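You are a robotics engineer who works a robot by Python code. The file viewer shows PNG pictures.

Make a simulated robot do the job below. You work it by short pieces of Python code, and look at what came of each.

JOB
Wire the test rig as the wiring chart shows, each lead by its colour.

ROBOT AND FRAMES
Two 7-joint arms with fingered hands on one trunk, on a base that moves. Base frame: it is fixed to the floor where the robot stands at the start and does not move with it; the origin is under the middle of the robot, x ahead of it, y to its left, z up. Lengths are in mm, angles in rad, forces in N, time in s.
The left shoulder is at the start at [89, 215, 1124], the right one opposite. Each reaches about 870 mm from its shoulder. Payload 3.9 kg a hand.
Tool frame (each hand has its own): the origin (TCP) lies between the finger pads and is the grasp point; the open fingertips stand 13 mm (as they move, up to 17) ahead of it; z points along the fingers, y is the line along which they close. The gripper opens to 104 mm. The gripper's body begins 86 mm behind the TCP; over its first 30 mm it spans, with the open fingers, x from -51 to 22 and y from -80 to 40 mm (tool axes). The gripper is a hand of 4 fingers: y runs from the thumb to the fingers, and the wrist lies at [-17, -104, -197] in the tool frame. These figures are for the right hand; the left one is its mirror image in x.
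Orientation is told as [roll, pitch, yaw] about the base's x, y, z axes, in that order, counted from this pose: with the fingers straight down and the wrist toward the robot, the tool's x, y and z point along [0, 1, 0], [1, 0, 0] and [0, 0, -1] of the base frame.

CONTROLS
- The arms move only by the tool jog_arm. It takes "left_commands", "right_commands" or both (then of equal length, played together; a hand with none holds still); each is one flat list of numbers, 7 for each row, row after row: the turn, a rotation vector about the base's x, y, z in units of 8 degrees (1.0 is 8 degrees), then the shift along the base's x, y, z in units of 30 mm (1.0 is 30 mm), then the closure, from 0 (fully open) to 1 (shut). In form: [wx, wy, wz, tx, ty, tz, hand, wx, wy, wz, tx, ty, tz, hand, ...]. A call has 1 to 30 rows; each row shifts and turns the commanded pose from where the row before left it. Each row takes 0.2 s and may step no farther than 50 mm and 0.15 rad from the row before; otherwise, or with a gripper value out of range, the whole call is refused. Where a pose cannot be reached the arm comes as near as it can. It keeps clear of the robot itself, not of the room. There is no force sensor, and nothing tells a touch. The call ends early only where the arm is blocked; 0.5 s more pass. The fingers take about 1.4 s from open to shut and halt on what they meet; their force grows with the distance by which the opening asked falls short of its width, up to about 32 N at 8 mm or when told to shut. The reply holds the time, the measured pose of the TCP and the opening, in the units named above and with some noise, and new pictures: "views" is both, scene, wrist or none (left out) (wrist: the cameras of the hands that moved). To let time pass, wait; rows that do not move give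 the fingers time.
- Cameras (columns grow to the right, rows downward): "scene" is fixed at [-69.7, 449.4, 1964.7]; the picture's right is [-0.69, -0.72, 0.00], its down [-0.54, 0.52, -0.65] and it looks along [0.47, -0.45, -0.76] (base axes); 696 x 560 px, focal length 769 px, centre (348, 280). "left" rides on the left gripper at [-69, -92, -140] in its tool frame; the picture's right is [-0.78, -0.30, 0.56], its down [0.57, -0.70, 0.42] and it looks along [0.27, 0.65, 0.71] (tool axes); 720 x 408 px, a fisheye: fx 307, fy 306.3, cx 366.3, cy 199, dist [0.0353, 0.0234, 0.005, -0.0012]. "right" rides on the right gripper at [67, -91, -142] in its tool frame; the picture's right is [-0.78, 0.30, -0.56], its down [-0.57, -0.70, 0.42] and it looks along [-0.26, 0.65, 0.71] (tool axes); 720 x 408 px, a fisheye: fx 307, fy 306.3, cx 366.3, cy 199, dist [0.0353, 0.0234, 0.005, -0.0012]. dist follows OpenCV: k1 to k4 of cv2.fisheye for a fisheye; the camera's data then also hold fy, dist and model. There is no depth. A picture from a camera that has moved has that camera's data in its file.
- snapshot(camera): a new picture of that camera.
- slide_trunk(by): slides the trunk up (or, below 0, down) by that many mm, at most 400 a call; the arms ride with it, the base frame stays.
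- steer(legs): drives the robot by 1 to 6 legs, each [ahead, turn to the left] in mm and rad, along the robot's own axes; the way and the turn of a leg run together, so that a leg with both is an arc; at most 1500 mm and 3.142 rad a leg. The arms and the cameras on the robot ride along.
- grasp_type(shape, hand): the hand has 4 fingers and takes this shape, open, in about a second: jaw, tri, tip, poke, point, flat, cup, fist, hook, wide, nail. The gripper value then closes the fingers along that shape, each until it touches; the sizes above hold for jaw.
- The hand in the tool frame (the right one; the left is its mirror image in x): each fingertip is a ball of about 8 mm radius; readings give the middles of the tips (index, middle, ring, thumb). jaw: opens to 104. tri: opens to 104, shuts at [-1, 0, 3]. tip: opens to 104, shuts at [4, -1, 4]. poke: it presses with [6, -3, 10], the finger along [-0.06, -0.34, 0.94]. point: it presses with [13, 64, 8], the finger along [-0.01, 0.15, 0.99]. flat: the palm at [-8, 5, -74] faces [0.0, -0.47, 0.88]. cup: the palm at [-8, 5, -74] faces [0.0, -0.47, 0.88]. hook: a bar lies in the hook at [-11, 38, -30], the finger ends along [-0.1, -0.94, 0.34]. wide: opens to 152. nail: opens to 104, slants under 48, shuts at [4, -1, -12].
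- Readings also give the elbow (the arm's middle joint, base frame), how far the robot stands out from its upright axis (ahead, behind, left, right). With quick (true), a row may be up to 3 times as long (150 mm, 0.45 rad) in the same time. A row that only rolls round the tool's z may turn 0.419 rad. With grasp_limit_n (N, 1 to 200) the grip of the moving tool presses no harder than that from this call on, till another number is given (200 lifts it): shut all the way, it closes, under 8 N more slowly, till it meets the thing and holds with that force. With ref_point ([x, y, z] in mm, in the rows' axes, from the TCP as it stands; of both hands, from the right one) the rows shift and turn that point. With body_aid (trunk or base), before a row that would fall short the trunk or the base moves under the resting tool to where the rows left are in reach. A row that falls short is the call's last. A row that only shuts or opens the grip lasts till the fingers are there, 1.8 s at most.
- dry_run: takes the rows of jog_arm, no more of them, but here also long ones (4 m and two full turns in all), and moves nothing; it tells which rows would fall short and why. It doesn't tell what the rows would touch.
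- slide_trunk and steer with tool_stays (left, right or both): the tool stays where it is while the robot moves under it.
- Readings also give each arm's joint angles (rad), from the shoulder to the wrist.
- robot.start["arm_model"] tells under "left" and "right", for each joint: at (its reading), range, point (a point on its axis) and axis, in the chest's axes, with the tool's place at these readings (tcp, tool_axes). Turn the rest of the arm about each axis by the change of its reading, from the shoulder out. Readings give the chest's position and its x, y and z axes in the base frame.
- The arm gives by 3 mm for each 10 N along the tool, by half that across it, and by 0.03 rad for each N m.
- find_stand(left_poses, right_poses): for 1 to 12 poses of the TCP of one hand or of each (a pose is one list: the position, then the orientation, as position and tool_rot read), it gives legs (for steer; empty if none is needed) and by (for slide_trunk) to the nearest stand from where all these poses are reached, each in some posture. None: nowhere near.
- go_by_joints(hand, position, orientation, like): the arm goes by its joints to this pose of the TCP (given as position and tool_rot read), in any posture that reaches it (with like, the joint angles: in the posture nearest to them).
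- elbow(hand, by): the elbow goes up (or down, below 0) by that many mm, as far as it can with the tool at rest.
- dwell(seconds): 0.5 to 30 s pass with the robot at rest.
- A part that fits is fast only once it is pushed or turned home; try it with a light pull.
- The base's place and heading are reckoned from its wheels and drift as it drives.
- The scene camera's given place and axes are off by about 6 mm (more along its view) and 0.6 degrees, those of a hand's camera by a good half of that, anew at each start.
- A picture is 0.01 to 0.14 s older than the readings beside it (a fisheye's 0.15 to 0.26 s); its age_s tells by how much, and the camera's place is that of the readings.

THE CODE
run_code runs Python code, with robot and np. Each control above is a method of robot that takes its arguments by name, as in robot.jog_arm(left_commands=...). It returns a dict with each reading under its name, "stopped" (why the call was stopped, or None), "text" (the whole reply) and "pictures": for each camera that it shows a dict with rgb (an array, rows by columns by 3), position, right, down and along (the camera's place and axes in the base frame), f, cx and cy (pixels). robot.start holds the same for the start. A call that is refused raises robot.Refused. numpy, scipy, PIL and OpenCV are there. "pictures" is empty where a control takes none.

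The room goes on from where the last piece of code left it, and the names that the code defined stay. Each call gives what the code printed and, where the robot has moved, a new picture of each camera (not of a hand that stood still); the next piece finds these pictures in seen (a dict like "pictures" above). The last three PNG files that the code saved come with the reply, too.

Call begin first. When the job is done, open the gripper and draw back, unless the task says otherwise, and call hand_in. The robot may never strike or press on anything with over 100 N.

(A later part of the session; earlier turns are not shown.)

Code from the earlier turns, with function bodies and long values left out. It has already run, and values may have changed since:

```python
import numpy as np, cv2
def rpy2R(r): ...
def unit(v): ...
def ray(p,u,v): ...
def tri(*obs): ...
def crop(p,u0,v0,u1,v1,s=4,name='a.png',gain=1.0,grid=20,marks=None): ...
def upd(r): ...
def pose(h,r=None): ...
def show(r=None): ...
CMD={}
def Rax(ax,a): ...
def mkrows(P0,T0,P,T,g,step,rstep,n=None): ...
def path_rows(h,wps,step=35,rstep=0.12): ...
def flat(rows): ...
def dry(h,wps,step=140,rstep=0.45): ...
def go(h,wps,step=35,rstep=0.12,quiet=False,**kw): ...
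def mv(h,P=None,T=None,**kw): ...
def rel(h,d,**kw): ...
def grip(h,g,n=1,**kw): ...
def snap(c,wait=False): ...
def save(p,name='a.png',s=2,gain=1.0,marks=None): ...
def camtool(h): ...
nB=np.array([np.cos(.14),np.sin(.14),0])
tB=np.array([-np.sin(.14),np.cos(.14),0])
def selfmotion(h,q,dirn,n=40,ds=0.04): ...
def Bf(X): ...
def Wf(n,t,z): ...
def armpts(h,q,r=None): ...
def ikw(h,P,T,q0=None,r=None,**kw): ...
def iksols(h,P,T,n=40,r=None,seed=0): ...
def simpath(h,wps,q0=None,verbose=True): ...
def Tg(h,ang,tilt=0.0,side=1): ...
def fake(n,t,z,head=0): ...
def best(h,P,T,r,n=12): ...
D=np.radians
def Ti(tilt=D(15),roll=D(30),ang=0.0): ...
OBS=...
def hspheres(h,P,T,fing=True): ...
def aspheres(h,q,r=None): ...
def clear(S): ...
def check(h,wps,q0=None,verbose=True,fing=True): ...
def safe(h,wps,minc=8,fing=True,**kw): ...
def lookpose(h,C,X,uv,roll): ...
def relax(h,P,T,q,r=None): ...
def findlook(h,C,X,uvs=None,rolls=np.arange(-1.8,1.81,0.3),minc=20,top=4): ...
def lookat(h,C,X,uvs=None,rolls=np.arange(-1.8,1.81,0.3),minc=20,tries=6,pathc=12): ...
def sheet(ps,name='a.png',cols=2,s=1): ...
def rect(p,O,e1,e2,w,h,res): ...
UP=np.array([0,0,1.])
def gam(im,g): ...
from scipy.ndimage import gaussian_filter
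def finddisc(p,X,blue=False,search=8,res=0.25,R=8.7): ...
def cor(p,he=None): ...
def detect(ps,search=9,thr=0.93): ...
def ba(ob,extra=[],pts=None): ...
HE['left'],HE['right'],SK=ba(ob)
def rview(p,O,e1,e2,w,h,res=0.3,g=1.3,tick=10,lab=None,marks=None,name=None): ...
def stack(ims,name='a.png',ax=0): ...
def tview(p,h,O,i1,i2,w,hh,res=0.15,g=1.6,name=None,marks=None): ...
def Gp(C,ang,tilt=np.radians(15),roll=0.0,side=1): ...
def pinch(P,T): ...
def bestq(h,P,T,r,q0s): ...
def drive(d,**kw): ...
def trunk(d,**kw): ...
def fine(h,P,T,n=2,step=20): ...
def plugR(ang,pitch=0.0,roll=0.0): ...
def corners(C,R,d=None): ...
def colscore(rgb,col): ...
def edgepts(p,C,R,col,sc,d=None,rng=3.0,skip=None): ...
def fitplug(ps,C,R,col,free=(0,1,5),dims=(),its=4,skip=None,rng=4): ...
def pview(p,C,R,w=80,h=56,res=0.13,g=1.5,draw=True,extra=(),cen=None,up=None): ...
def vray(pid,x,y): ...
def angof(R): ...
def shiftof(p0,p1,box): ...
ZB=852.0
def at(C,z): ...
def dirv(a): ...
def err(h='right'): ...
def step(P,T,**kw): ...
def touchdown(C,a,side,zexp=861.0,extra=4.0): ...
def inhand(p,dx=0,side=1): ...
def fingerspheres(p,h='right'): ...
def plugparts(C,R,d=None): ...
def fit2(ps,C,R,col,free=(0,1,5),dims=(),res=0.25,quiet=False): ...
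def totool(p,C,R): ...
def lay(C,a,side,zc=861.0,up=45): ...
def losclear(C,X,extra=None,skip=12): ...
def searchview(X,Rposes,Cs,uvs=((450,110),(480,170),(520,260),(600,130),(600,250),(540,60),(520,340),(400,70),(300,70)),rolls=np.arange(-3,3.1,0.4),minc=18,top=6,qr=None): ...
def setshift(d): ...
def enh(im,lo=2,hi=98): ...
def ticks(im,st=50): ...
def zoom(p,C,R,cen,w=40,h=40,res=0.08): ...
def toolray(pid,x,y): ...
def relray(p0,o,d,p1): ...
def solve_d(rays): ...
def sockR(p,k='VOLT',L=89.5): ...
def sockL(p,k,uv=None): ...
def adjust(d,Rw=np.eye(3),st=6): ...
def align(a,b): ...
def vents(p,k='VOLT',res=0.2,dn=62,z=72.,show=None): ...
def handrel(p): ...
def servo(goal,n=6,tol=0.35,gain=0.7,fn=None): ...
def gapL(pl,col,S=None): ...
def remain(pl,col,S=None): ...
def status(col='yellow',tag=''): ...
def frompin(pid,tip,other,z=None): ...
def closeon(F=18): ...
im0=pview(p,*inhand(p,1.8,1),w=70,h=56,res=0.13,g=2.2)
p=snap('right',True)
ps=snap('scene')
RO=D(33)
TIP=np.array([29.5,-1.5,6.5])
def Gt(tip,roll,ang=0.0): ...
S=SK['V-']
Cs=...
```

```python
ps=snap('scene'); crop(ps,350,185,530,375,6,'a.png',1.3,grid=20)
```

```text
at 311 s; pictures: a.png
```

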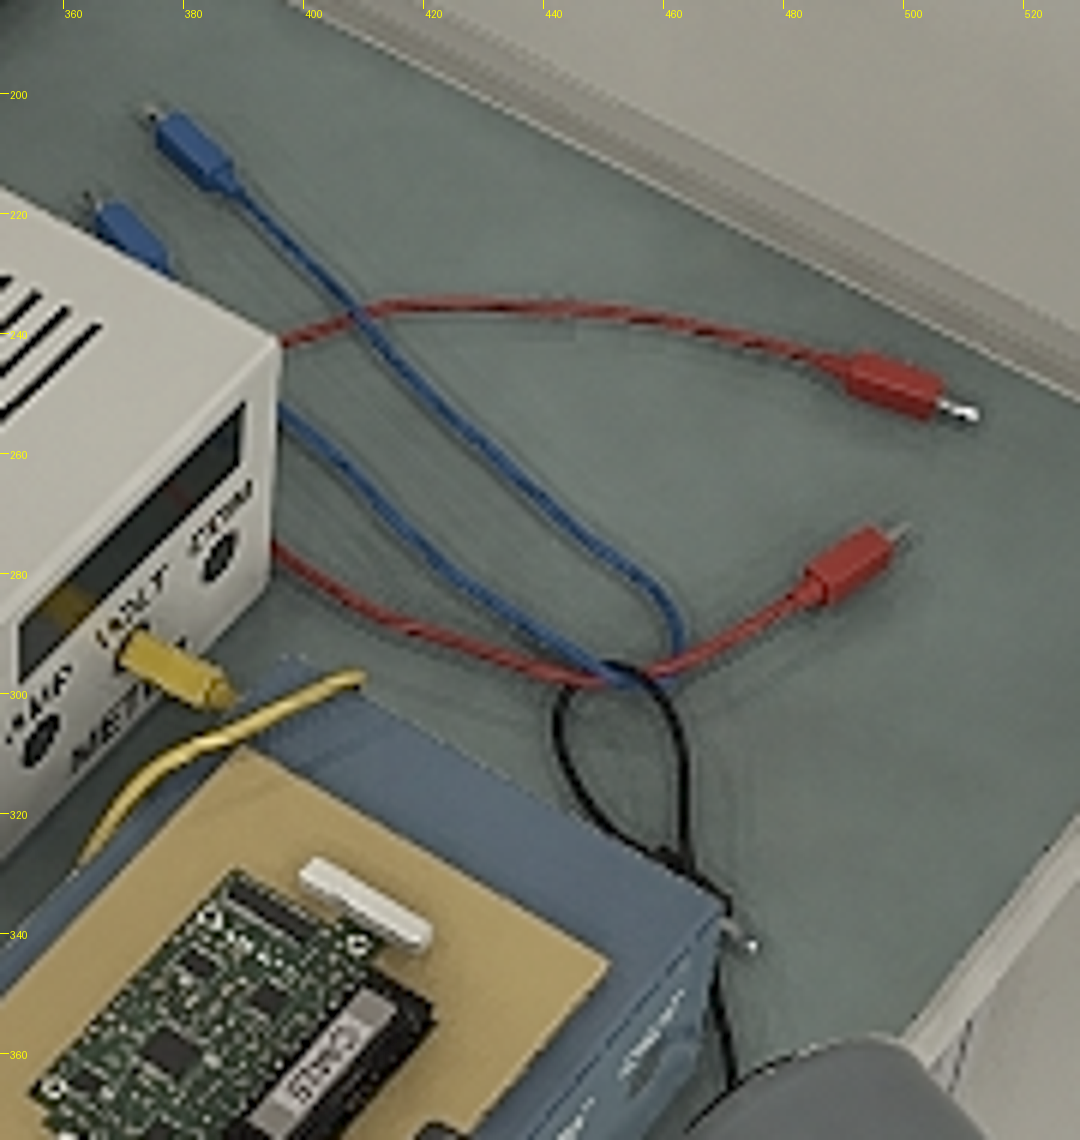

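```python
assert safe('right',[Gt(S-65*nB-60*tB+100*UP,RO),Gp(Wf(240,-220,1060),D(10),0,D(20))],step=25)
drive(150)
assert safe('right',[Gp(Wf(430,-380,1130),D(30),0,0)],step=25)
p=snap('right',True); ps=snap('scene')
stack([crop(ps,340,150,540,375,3,None,1.3,grid=0),rview(cor(p),Wf(470,-390,ZB+4),-tB,-nB,300,400,0.55,g=1.6,lab=(-1,-1),tick=20)],'a.png',1)
```

```text
chk [ 202. -100.  997.] hand (60.2, 'bench', 19) arm (167.3, 'wall', 4) other 186 e 0.000 q [ 0.65  1.47 -1.07  2.26  1.22 -1.3   2.56]
chk [ 241. -221. 1063.] hand (94.3, 'fix', 19) arm (162.4, 'wall', 4) other 228 e 0.000 q [ 0.75  1.63 -1.03  2.14  1.25 -1.4   2.18]
right at [ 269.1 -184.2 1063.5] err [-0.456  0.952  0.399] rerr [-0.001 -0.002  0.002] w 4.6 q [0.728, 1.625, -1.011, 2.142, 1.236, -1.405, 2.178]
base [ -84.619  159.872 1352.9  ] [-102.6, 147.5, 0.131] R [ 396.926 -222.566 1063.   ] L [ 370.249  197.264 1200.4  ]
chk [ 431. -380. 1133.] hand (110.5, 'pcb2', 22) arm (158.4, 'wall', 4) other 301 e 0.000 q [ 0.7   1.83 -1.03  1.99  0.99 -1.15  1.71]
right at [ 479.3 -316.  1133.3] err [-0.228 -0.276  0.   ] rerr [ 0.    -0.002 -0.001] w 4.6 q [0.675, 1.834, -1.0, 1.991, 0.991, -1.154, 1.703]
at 319 s; pictures: scene, right, left, a.png
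```

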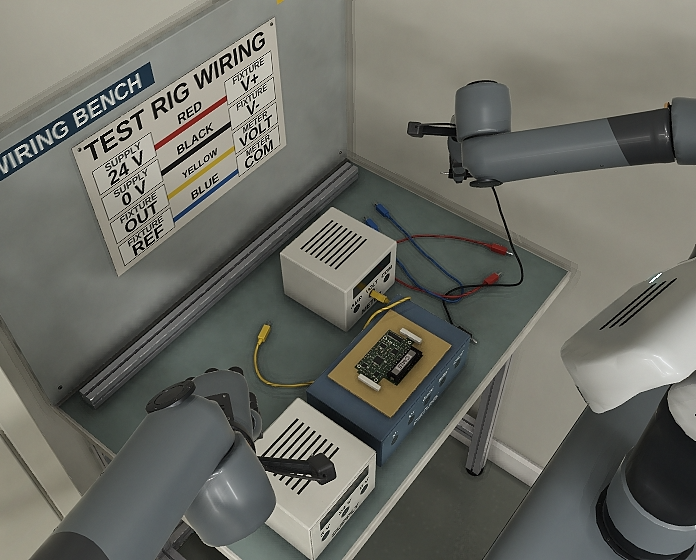

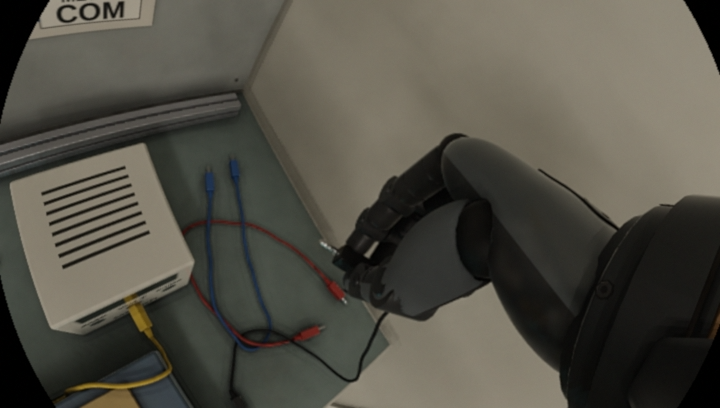

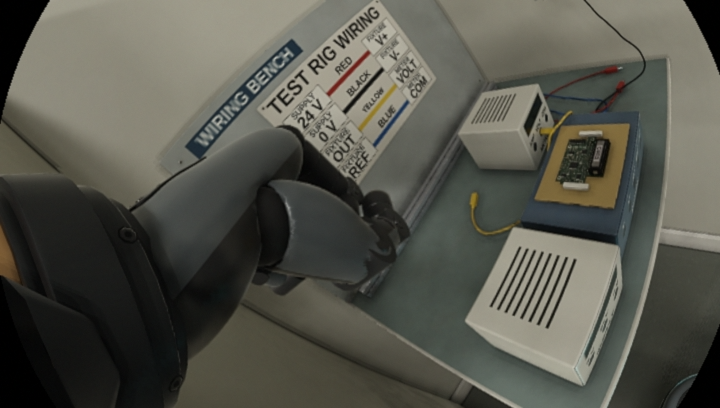

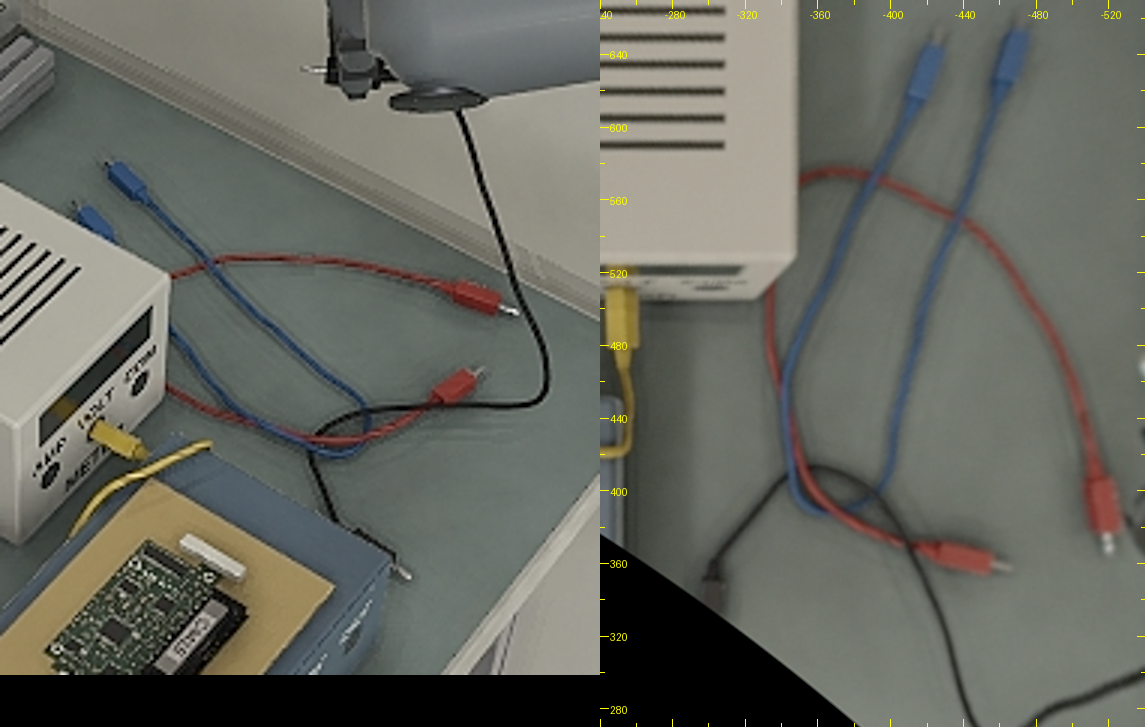

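```python
trunk(100); ims=[]
for w in [(500,-420,1270),(530,-435,1320),(545,-440,1365)]:
    assert safe('right',[Gp(Wf(*w),D(30),0,0)],step=12,quiet=True)
    ps=snap('scene',True); ims.append(crop(ps,370,170,530,360,2.8,None,1.3,grid=0))
stack(ims,'a.png',1)
```

```text
base [ -84.761  160.296 1451.5  ] R [ 431.335 -379.705 1233.8  ] L [ 368.634  198.704 1299.9  ]
chk [ 501. -420. 1273.] hand (101.8, 'wall', 5) arm (159.9, 'wall', 4) other 337 e 0.000 q [ 0.89  1.61 -1.02  1.63  1.04 -1.25  1.44]
chk [ 531. -435. 1323.] hand (86.8, 'wall', 5) arm (167.7, 'wall', 4) other 329 e 0.000 q [ 1.02  1.5  -0.99  1.43  1.05 -1.34  1.28]
chk [ 546. -440. 1368.] hand (81.8, 'wall', 5) arm (165.4, 'wall', 14) other 323 e 0.000 q [ 1.13  1.43 -0.97  1.29  1.05 -1.42  1.18]
at 328 s; pictures: scene, right, left, a.png
```

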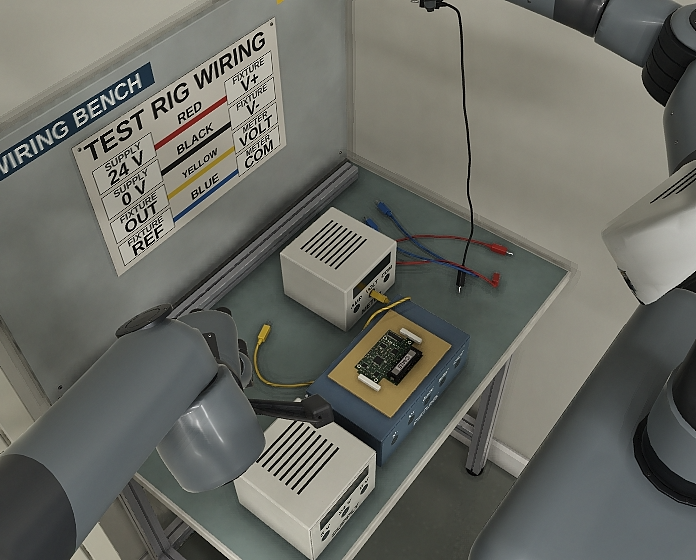

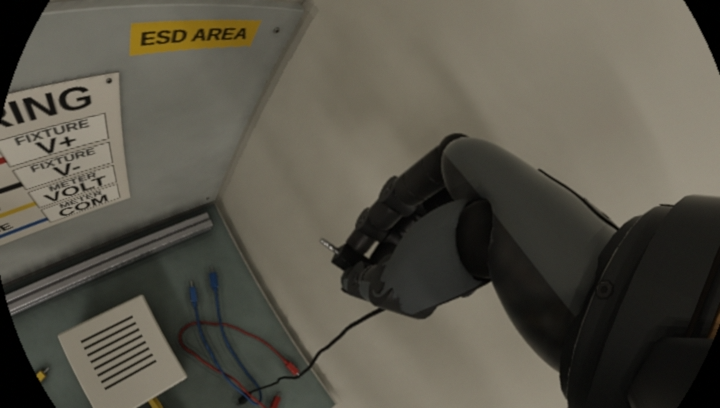

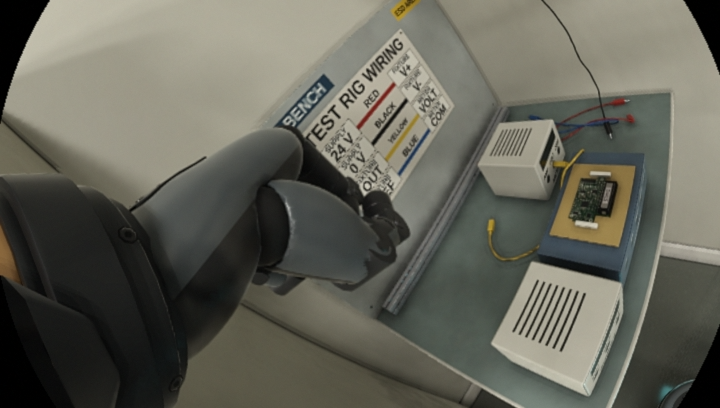

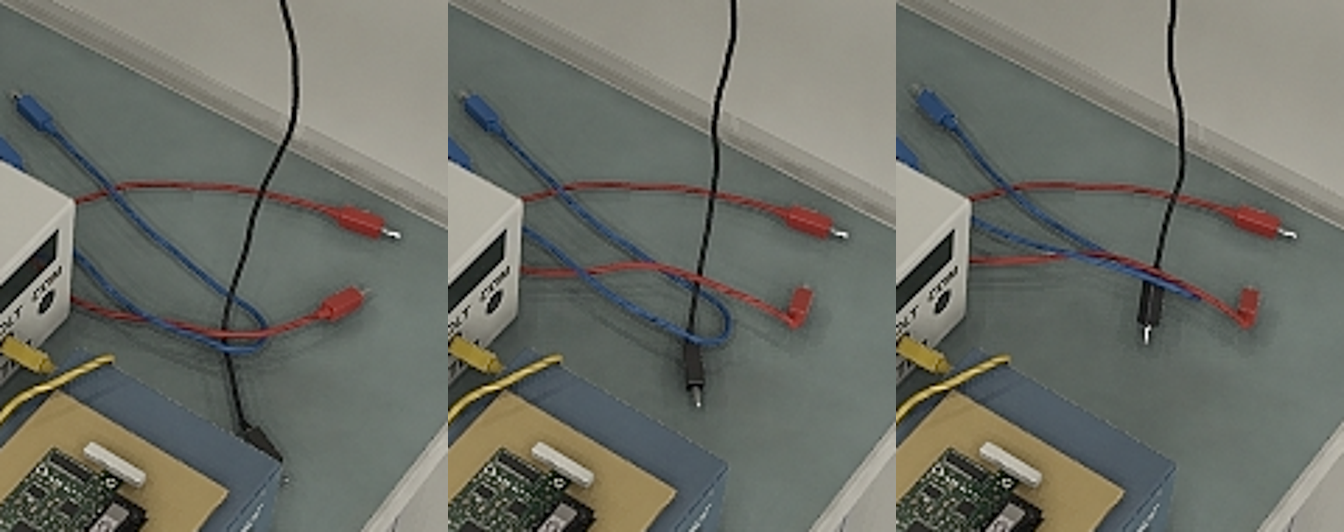

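```python
ims=[]
for w in [(560,-440,1390),(570,-440,1415),(570,-440,1440)]:
    assert safe('right',[Gp(Wf(*w),D(30),0,0)],step=12,quiet=True)
    ps=snap('scene',True); ims.append(crop(ps,370,170,530,360,2.8,None,1.3,grid=0))
stack(ims,'a.png',1)
```

```text
chk [ 561. -440. 1393.] hand (81.8, 'wall', 5) arm (165.4, 'wall', 14) other 317 e 0.000 q [ 1.22  1.35 -0.97  1.17  1.02 -1.46  1.11]
chk [ 571. -440. 1418.] hand (81.8, 'wall', 5) arm (165.4, 'wall', 14) other 311 e 0.000 q [ 1.3   1.29 -0.97  1.05  1.   -1.49  1.04]
chk [ 571. -440. 1443.] hand (81.8, 'wall', 5) arm (165.4, 'wall', 14) other 308 e 0.000 q [ 1.36  1.27 -0.97  0.99  0.98 -1.52  1.  ]
at 333 s; pictures: scene, right, a.png
```

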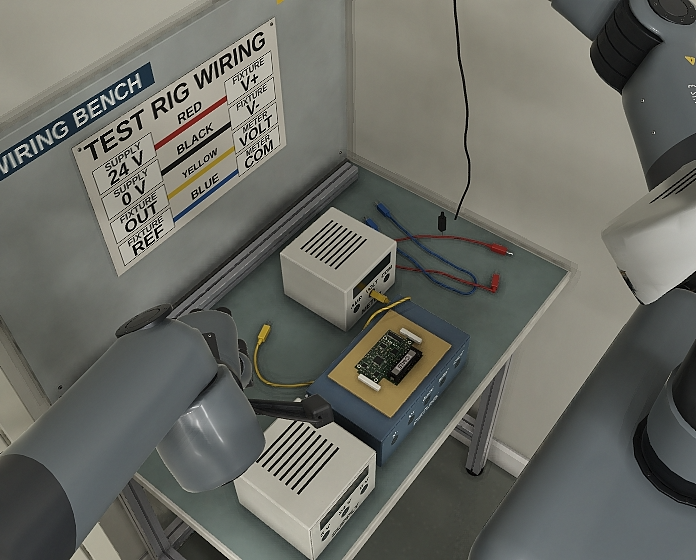

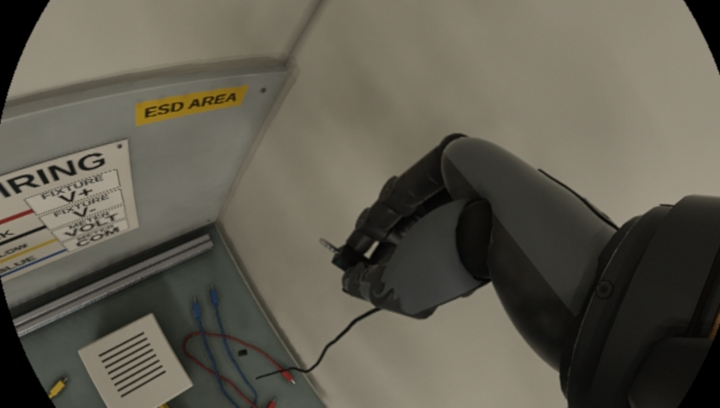

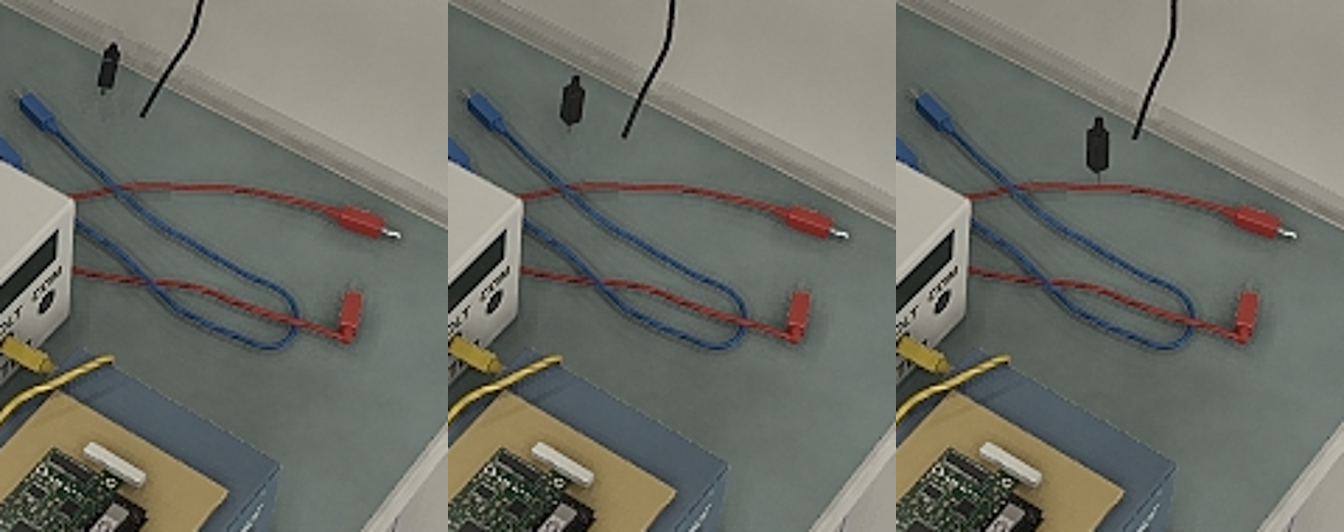

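```python
ims=[]
for t in (6,6,0.7):
    upd(robot.dwell(seconds=t)); ps=snap('scene'); ims.append(crop(ps,400,150,530,320,3.2,None,1.3,grid=0))
stack(ims,'a.png',1)
```

```text
at 349 s; pictures: scene, a.png
```

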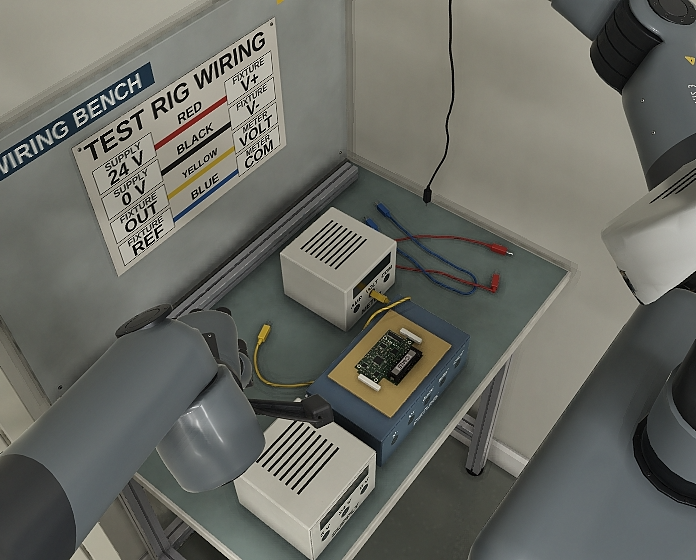

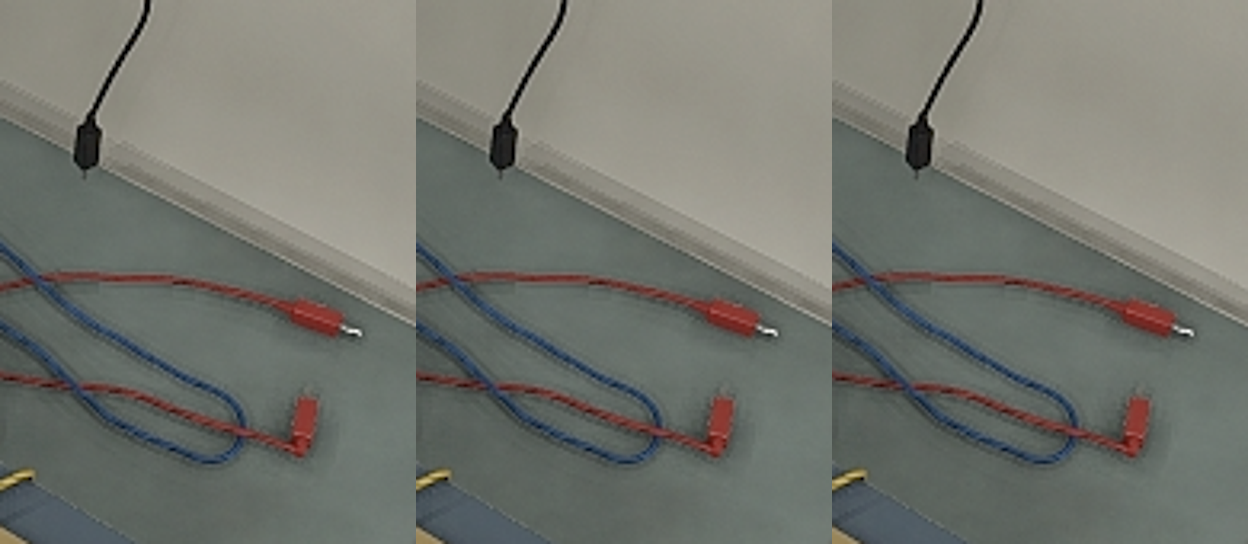

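```python
ps=snap('scene'); pl=snap('left'); print(Bf(pose('right')[0]))
trunk(100); drive(-150)
assert safe('left',[(Wf(200,330,1250),rpy2R([0,-0.2,-0.3])),(Wf(170,340,1130),rpy2R([-0.3,0,-0.2]))])
assert safe('right',[Gp(Wf(400,-200,1560),D(50),0,0),Gp(Wf(390,110,1560),D(80),0,0)],step=14,rstep=0.05)
upd(robot.dwell(seconds=6)); ps=snap('scene'); pl=snap('left'); save(pl,'a.png',1.5,1.2)
```

```text
[ 570.524 -440.422 1441.3  ]
base [ -85.001  160.027 1486.1  ] R [ 569.392 -439.858 1476.8  ] L [ 367.701  198.532 1334.9  ]
base [-234.415  161.087 1487.8  ] [-251.4, 125.1, 0.127] R [ 419.018 -439.875 1476.2  ] L [ 219.038  199.184 1335.5  ]
chk [ 200.  330. 1250.] hand (123.3, 'cab', 5) arm (214.8, 'cab', 14) other 323 e 0.000 q [ 2.13  1.75 -2.37  2.44 -2.4   0.49 -2.  ]
chk [ 170.  340. 1130.] hand (125.1, 'cab', 5) arm (213.7, 'cab', 14) other 417 e 0.000 q [ 1.67  1.53 -2.26  2.22 -2.59  0.22 -1.63]
left at [ 120.8  361.  1131. ] err [-0.092  0.604  1.   ] rerr [-0.004  0.002  0.002] w 0.0 q [1.51, 1.583, -2.11, 2.189, -2.363, 0.202, -1.918]
chk [ 401. -199. 1563.] hand (101.1, 'wall', 5) arm (183.6, 'wall', 14) other 454 e 0.000 q [ 1.48  1.26 -0.88  1.57  1.12 -1.82  1.17]
chk [ 390.  111. 1563.] hand (153.4, 'cab', 7) arm (212.2, 'cab', 14) other 418 e 0.000 q [ 1.68  0.76 -0.94  1.59  1.17 -1.8   1.22]
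right at [ 370.8  166.1 1564.4] err [-0.066  1.855  1.1  ] rerr [ 0.005 -0.001 -0.007] w 3.8 q [1.712, 0.777, -0.974, 1.588, 1.199, -1.78, 1.239]
at 371 s; pictures: scene, right, left, a.png
```

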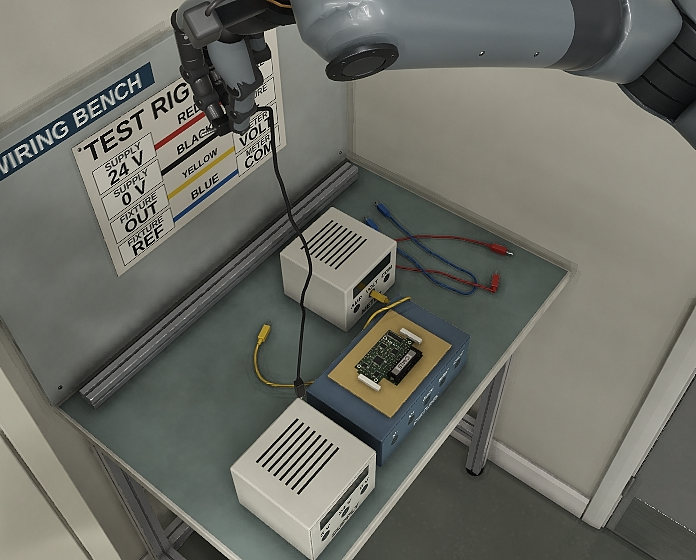

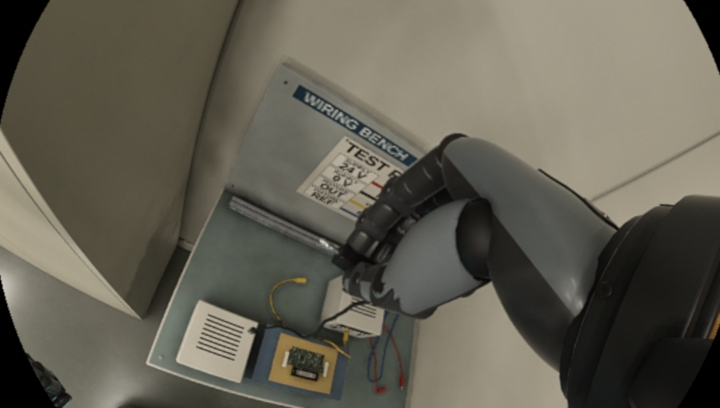

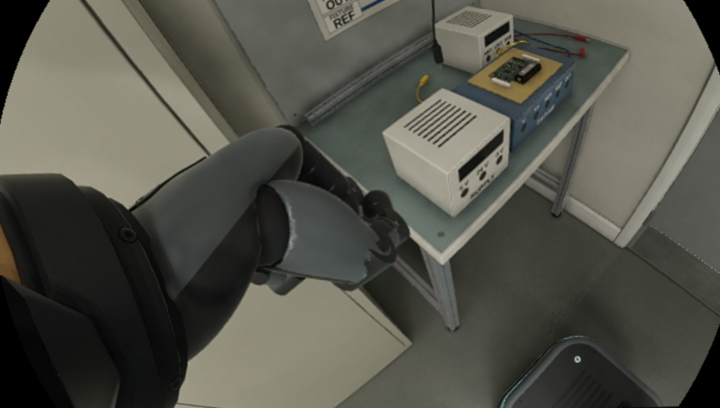

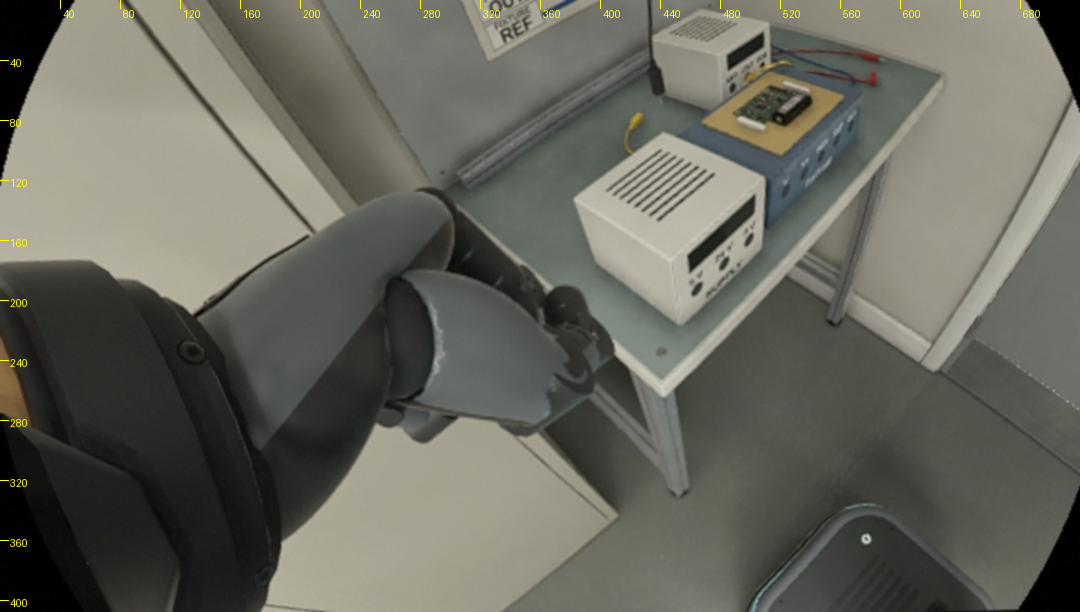

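```python
pr=snap('right'); X,e=tri((cor(pl),441,69),(cor(pr),252,331),(ps,302,402)); print(Bf(X),e)
d=Wf(360,135,972)-X; print(Bf(d))
Pc,Tc=CMD['right']
assert safe('right',[(Pc+at(d,0),Tc)],step=6)
upd(robot.dwell(seconds=4))
assert safe('right',[(Pc+d,Tc),(Pc+d+Wf(0,-8,-14),Tc),(Pc+d+Wf(0,-70,-65),Tc)],step=6)
ps=snap('scene',True); pl=snap('left'); stack([crop(ps,210,330,400,540,3,None,1.2,grid=0),crop(pl,370,40,540,220,3.5,None,1.2,grid=0)],'a.png',1)
```

```text
[ 404.723   42.627 1023.834] [3.9, 4.2, 7.6]
[-44.723  92.373 -51.834]
chk [ 345.  203. 1563.] hand (97.8, 'cab', 7) arm (149.5, 'cab', 14) other 337 e 0.001 q [ 1.8   0.6  -1.    1.58  1.21 -1.86  1.41]
right at [ 313.7  249.4 1563.7] err [ 0.01  -0.074  0.4  ] rerr [ 0.005 -0.001 -0.007] w 3.8 q [1.857, 0.628, -1.061, 1.578, 1.276, -1.812, 1.431]
chk [ 345.  203. 1511.] hand (97.8, 'cab', 7) arm (149.5, 'cab', 14) other 310 e 0.000 q [ 1.76  0.65 -1.1   1.7   1.22 -1.76  1.5 ]
chk [ 345.  195. 1497.] hand (100.4, 'cab', 7) arm (152.7, 'cab', 14) other 307 e 0.000 q [ 1.73  0.68 -1.11  1.74  1.21 -1.75  1.51]
chk [ 345.  133. 1446.] hand (114.2, 'cab', 7) arm (168.7, 'cab', 14) other 302 e 0.000 q [ 1.58  0.87 -1.12  1.95  1.15 -1.68  1.52]
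right at [ 324.   178.8 1449.1] err [ 0.542 -1.359  2.634] rerr [ 0.006 -0.001 -0.007] w 5.1 q [1.574, 0.873, -1.117, 1.946, 1.147, -1.681, 1.517]
at 385 s; pictures: scene, right, a.png
```

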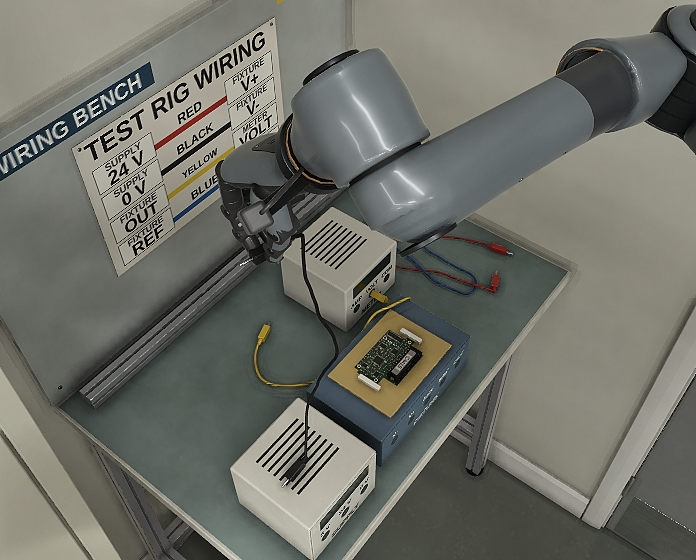

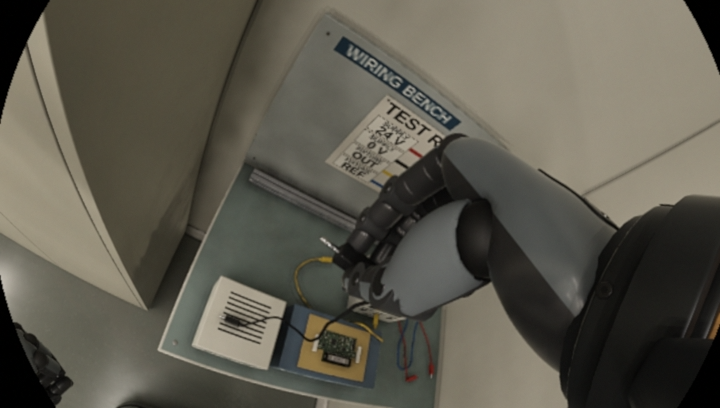

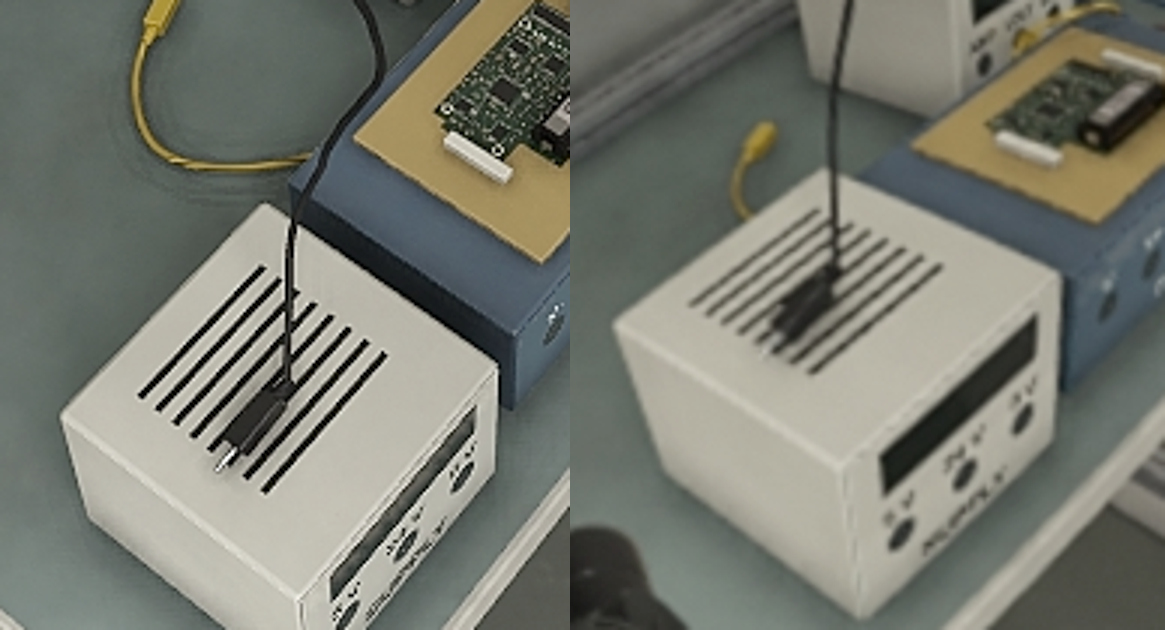

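```python
assert safe('right',[Gp(Wf(380,0,1370),D(70),0,0),Gp(Wf(400,-130,1240),D(60),0,0),Gp(Wf(370,-200,1100),D(40),0,D(15))],step=15,rstep=0.06)
ps1=snap('scene',True)
trunk(-130,tool_stays='both')
S=SK['V-']
assert safe('right',[Gp(Wf(270,-150,1040),D(15),0,D(30)),Gt(S-60*nB-40*tB+70*UP,RO),Gt(S-75*nB,RO)],step=15,rstep=0.06)
pA=snap('right',True); ps=snap('scene')
stack([crop(q,220,290,500,540,2.2,None,1.2,grid=0) for q in(ps1,ps)],'a.png',1)
```

```text
chk [ 380.    1. 1373.] hand (162.5, 'cab', 7) arm (220.9, 'cab', 14) other 308 e 0.000 q [ 1.36  1.13 -1.17  2.01  1.02 -1.53  1.51]
chk [ 400. -129. 1243.] hand (260.2, 'cab', 7) arm (206.2, 'wall', 4) other 370 e 0.000 q [ 1.1   1.27 -1.28  1.9   0.81 -1.26  1.57]
chk [ 371. -200. 1103.] hand (127.7, 'pcb2', 19) arm (205.2, 'wall', 4) other 401 e 0.000 q [ 0.93  1.18 -1.32  1.61  0.98 -1.16  1.68]
right at [ 397.1 -147.5 1103.8] err [ 1.575 -1.186  0.612] rerr [-0.001 -0.004 -0.005] w 5.9 q [0.916, 1.171, -1.302, 1.599, 0.97, -1.159, 1.679]
base [-233.327  161.641 1359.1  ] R [ 371.031 -199.931 1104.7  ] L [ 170.897  341.292 1131.9  ]
chk [ 271. -151. 1043.] hand (82.5, 'pcb2', 18) arm (175.2, 'wall', 4) other 422 e 0.000 q [ 0.91  1.47 -1.19  2.04  1.34 -1.32  2.12]
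chk [207. -80. 967.] hand (68.4, 'fix', 18) arm (174.4, 'wall', 4) other 343 e 0.000 q [ 0.76  1.38 -1.28  2.21  1.12 -1.23  2.64]
chk [192. -40. 897.] hand (47.1, 'bench', 19) arm (157.2, 'sup', 14) other 304 e 0.000 q [ 0.69  1.19 -1.38  2.1   0.93 -1.2   2.75]
right at [197.2 -13.6 896.8] err [ 1.284 -1.092 -0.225] rerr [ 0.003 -0.    -0.003] w 4.9 q [0.677, 1.185, -1.361, 2.098, 0.927, -1.204, 2.749]
at 404 s; pictures: scene, right, a.png
```

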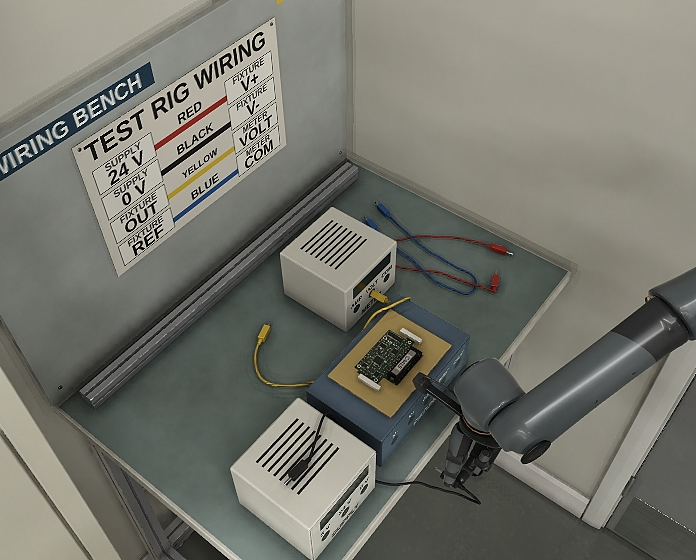

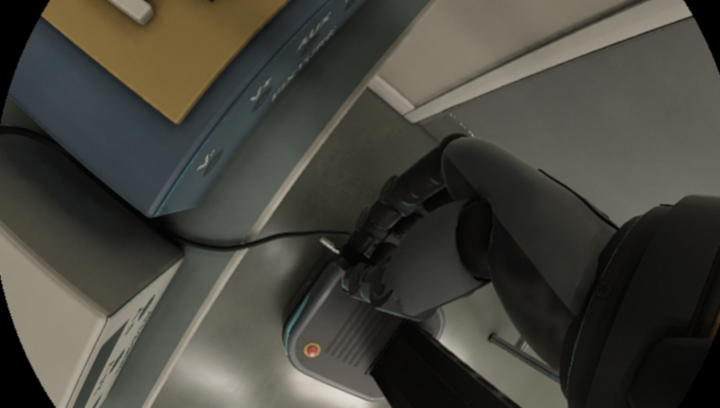

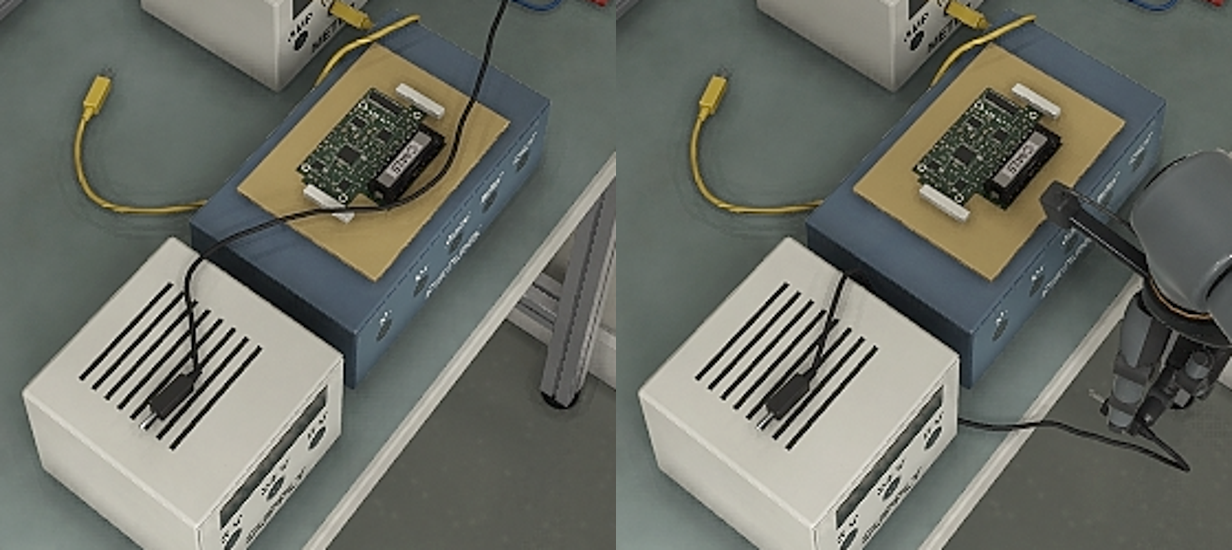

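```python
def withcable(box,f):
    g=globals(); old=g['clear']
    def cl(S):
        OBS['cable']=box
        try: return old(S)
        finally: del OBS['cable']
    g['clear']=cl
    try: return f()
    finally: g['clear']=old
Cs=[Wf(n,t,z) for n,t,z in[(190,90,930),(180,110,950),(200,110,980),(170,140,930),(190,130,1000),(150,120,960),(200,150,960),(160,100,1010)]]
LV=withcable(([130,-70,800],[260,0,900]),lambda: searchview(S,[Gt(S-75*nB,RO),Gt(S,RO)],Cs,minc=16,uvs=((450,110),(480,170),(520,260),(600,130),(600,250),(540,60),(520,340),(400,70),(300,70),(420,370),(300,360),(640,200))))
```

```text
[150. 120. 960.] 224 0.66 0.19 (540, 60) -1.4 [158.  21. 809.] [ 0.58  0.44 -1.41  1.24 -2.53  0.12 -0.99]
[200. 110. 980.] 195 0.5 0.20 (640, 200) -1.4 [173.  36. 817.] [ 0.83  0.44 -1.56  1.37 -2.4   0.57 -0.33]
[170. 140. 930.] 219 0.58 0.27 (600, 130) -1.4 [182.  30. 786.] [ 0.6   0.37 -1.54  1.01 -2.04 -0.1  -1.24]
[ 160.  100. 1010.] 225 0.61 0.20 (540, 60) -1.4 [144.  28. 845.] [ 0.84  0.51 -1.58  1.5  -2.49  0.45 -0.63]
[ 190.  130. 1000.] 224 0.48 0.25 (640, 200) -2.6 [131. -36. 957.] [ 0.96  0.54 -1.8   1.64 -0.56  0.09 -0.91]
[200. 150. 960.] 219 0.44 0.26 (600, 130) -3.0 [151. -23. 979.] [ 0.59  0.56 -1.56  1.65  0.21  0.28 -2.09]
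at 404 s; pictures: none, as the robot has not moved
```

```python
P,T=LV[2]
assert safe('left',[(Wf(150,260,960),rpy2R([-0.9,0.2,0])),(P+90*tB-20*nB,T),(P,T)],minc=14)
pl=snap('left',True); pA=snap('right')
dA=finddisc(cor(pl),S,True,12); print(Bf(dA[2]),dA[1])
stack([zoom(pA,*inhand(pA,1.8,1),inhand(pA,22,1)[0]),zoom(pl,*inhand(pl,1.8,1),inhand(pl,18,1)[0],w=50,h=40)],'a.png',1)
rview(cor(pA),Wf(300,-40,892.5),-tB,-nB,100,70,0.1,lab=(-1,-1),name='b.png',tick=5,g=1.6)
```

```text
chk [150. 260. 960.] hand (112.2, 'bench', 13) arm (210.5, 'cab', 14) other 266 e 0.001 q [-0.22  0.92 -0.44  1.88 -1.57  0.59 -2.97]
chk [162. 120. 786.] hand (28.4, 'bench', 6) arm (122.8, 'bench', 14) other 174 e 0.000 q [-0.09  0.29 -0.65  1.16 -1.51  0.4  -2.75]
chk [182.  30. 786.] hand (23.4, 'bench', 6) arm (95.1, 'bench', 14) other 102 e 0.000 q [ 0.05  0.11 -0.73  0.97 -1.6   0.3  -2.64]
left at [173.8  53.  786. ] err [-2.236 -2.574 -0.331] rerr [ 0.003 -0.001 -0.002] w 0.0 q [0.143, 0.208, -0.962, 0.986, -1.326, 0.168, -2.677]
[296.754 -38.616 891.239] 0.9868783950805664
at 409 s; pictures: scene, left, a.png, b.png
```

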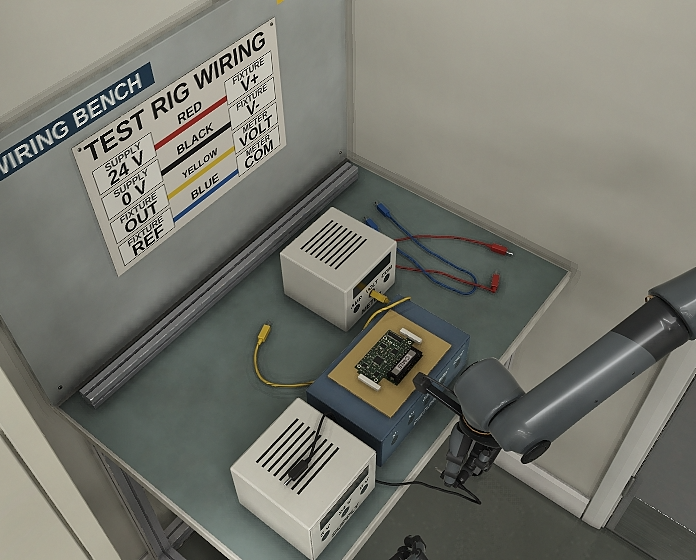

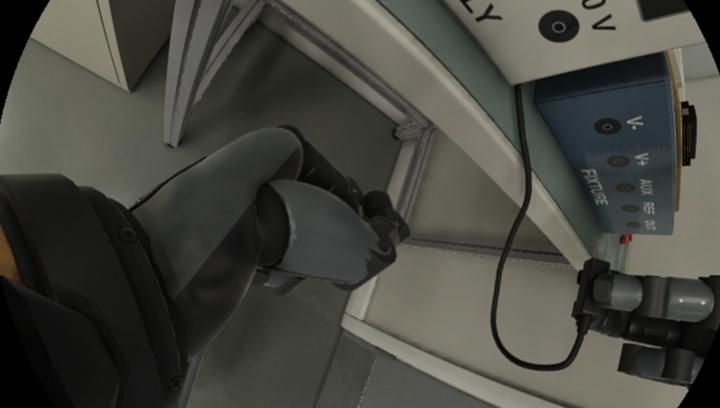

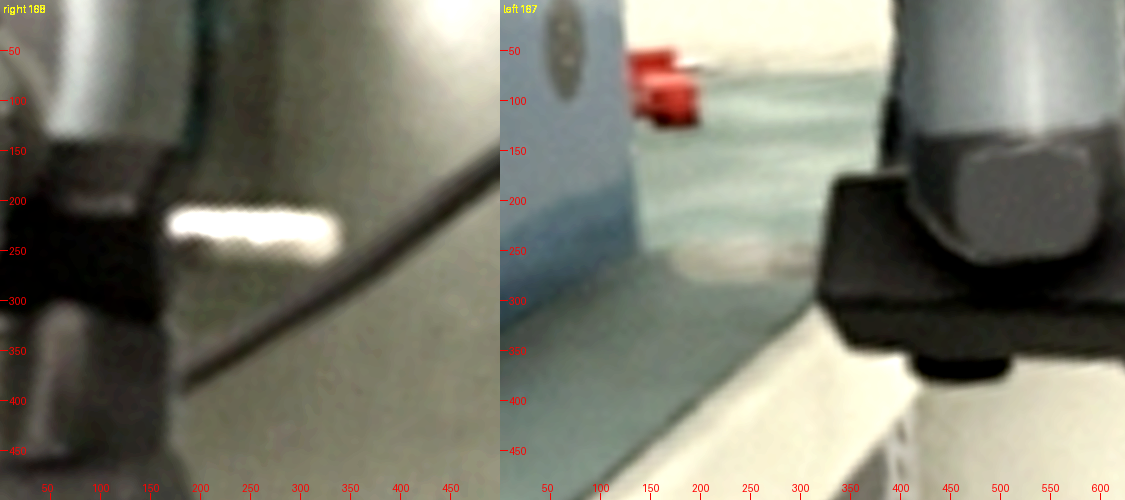

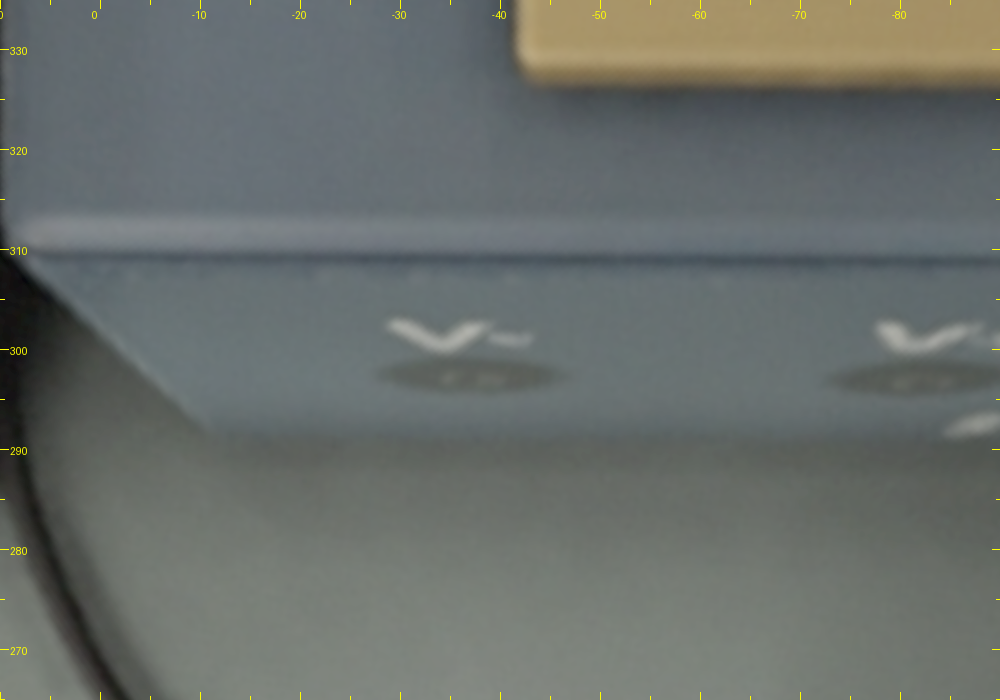

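```python
lib15=r'''
def edge1(v):
    g=np.abs(np.gradient(gaussian_filter(v,2))); g[:5]=0; g[-5:]=0; i=g.argmax(); w=np.maximum(g-0.5*g.max(),0)*(np.abs(np.arange(len(g))-i)<12); return (w*np.arange(len(g))).sum()/w.sum()
def corner(p,side,guess=None):
    """front corner of the fixture's tan board (side +1: left, -1: right), on the plane of its top"""
    G=SK['AUX']+Wf(15,side*85,46) if guess is None else guess; c=cor(p); res=0.15
    def tan(im): f=im.astype(np.float32); return (f[...,0]-f[...,2])/(f.sum(2)+30)
    a=tan(rect(c,G+nB*16,-tB,-nB,24,12,res)).mean(0); t=-(edge1(a)-(len(a)-1)/2)*res
    b=tan(rect(c,G-side*tB*18,-tB,-nB,12,24,res)).mean(1); n=-(edge1(b)-(len(b)-1)/2)*res
    return G+Wf(n,t,0)
'''
open('lib15.py','w').write(lib15); exec(lib15)
SRA=Wf(297.4,-37.2,892.5); cA=corner(pA,1); print('corner',Bf(cA),'cam',Bf(cor(pA)['position']))
SL=sockL(pl,'V-'); oT,dT,_=toolray(168,341,233); oB,dB,_=toolray(168,165,231)
dt,e=solve_d([((oT,dT),SRA),(ray(*vray(167,170,262)),SL)]); print('tip',Bf(dt),e)
db,e=solve_d([((oB,dB),SRA),(ray(*vray(167,330,258)),SL)]); print('base',Bf(db),e,Bf(unit(dt-db)))
Pm,Tm=pA['right_pose']; print('tip in tool',Tm.T@(SRA+dt-Pm), Bf(Tm[:,0]))
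```

```text
corner [309.302 -41.864 938.659] cam [ 262.025  -43.492 1067.825]
tip [-74.281   1.298  -0.578] [1.01, 1.01]
base [-88.046   1.584   0.035] [1.54, 1.54] [ 0.999 -0.021 -0.044]
tip in tool [29.656 -1.708  7.213] [ 1.    -0.003  0.001]
at 409 s; pictures: none, as the robot has not moved
```

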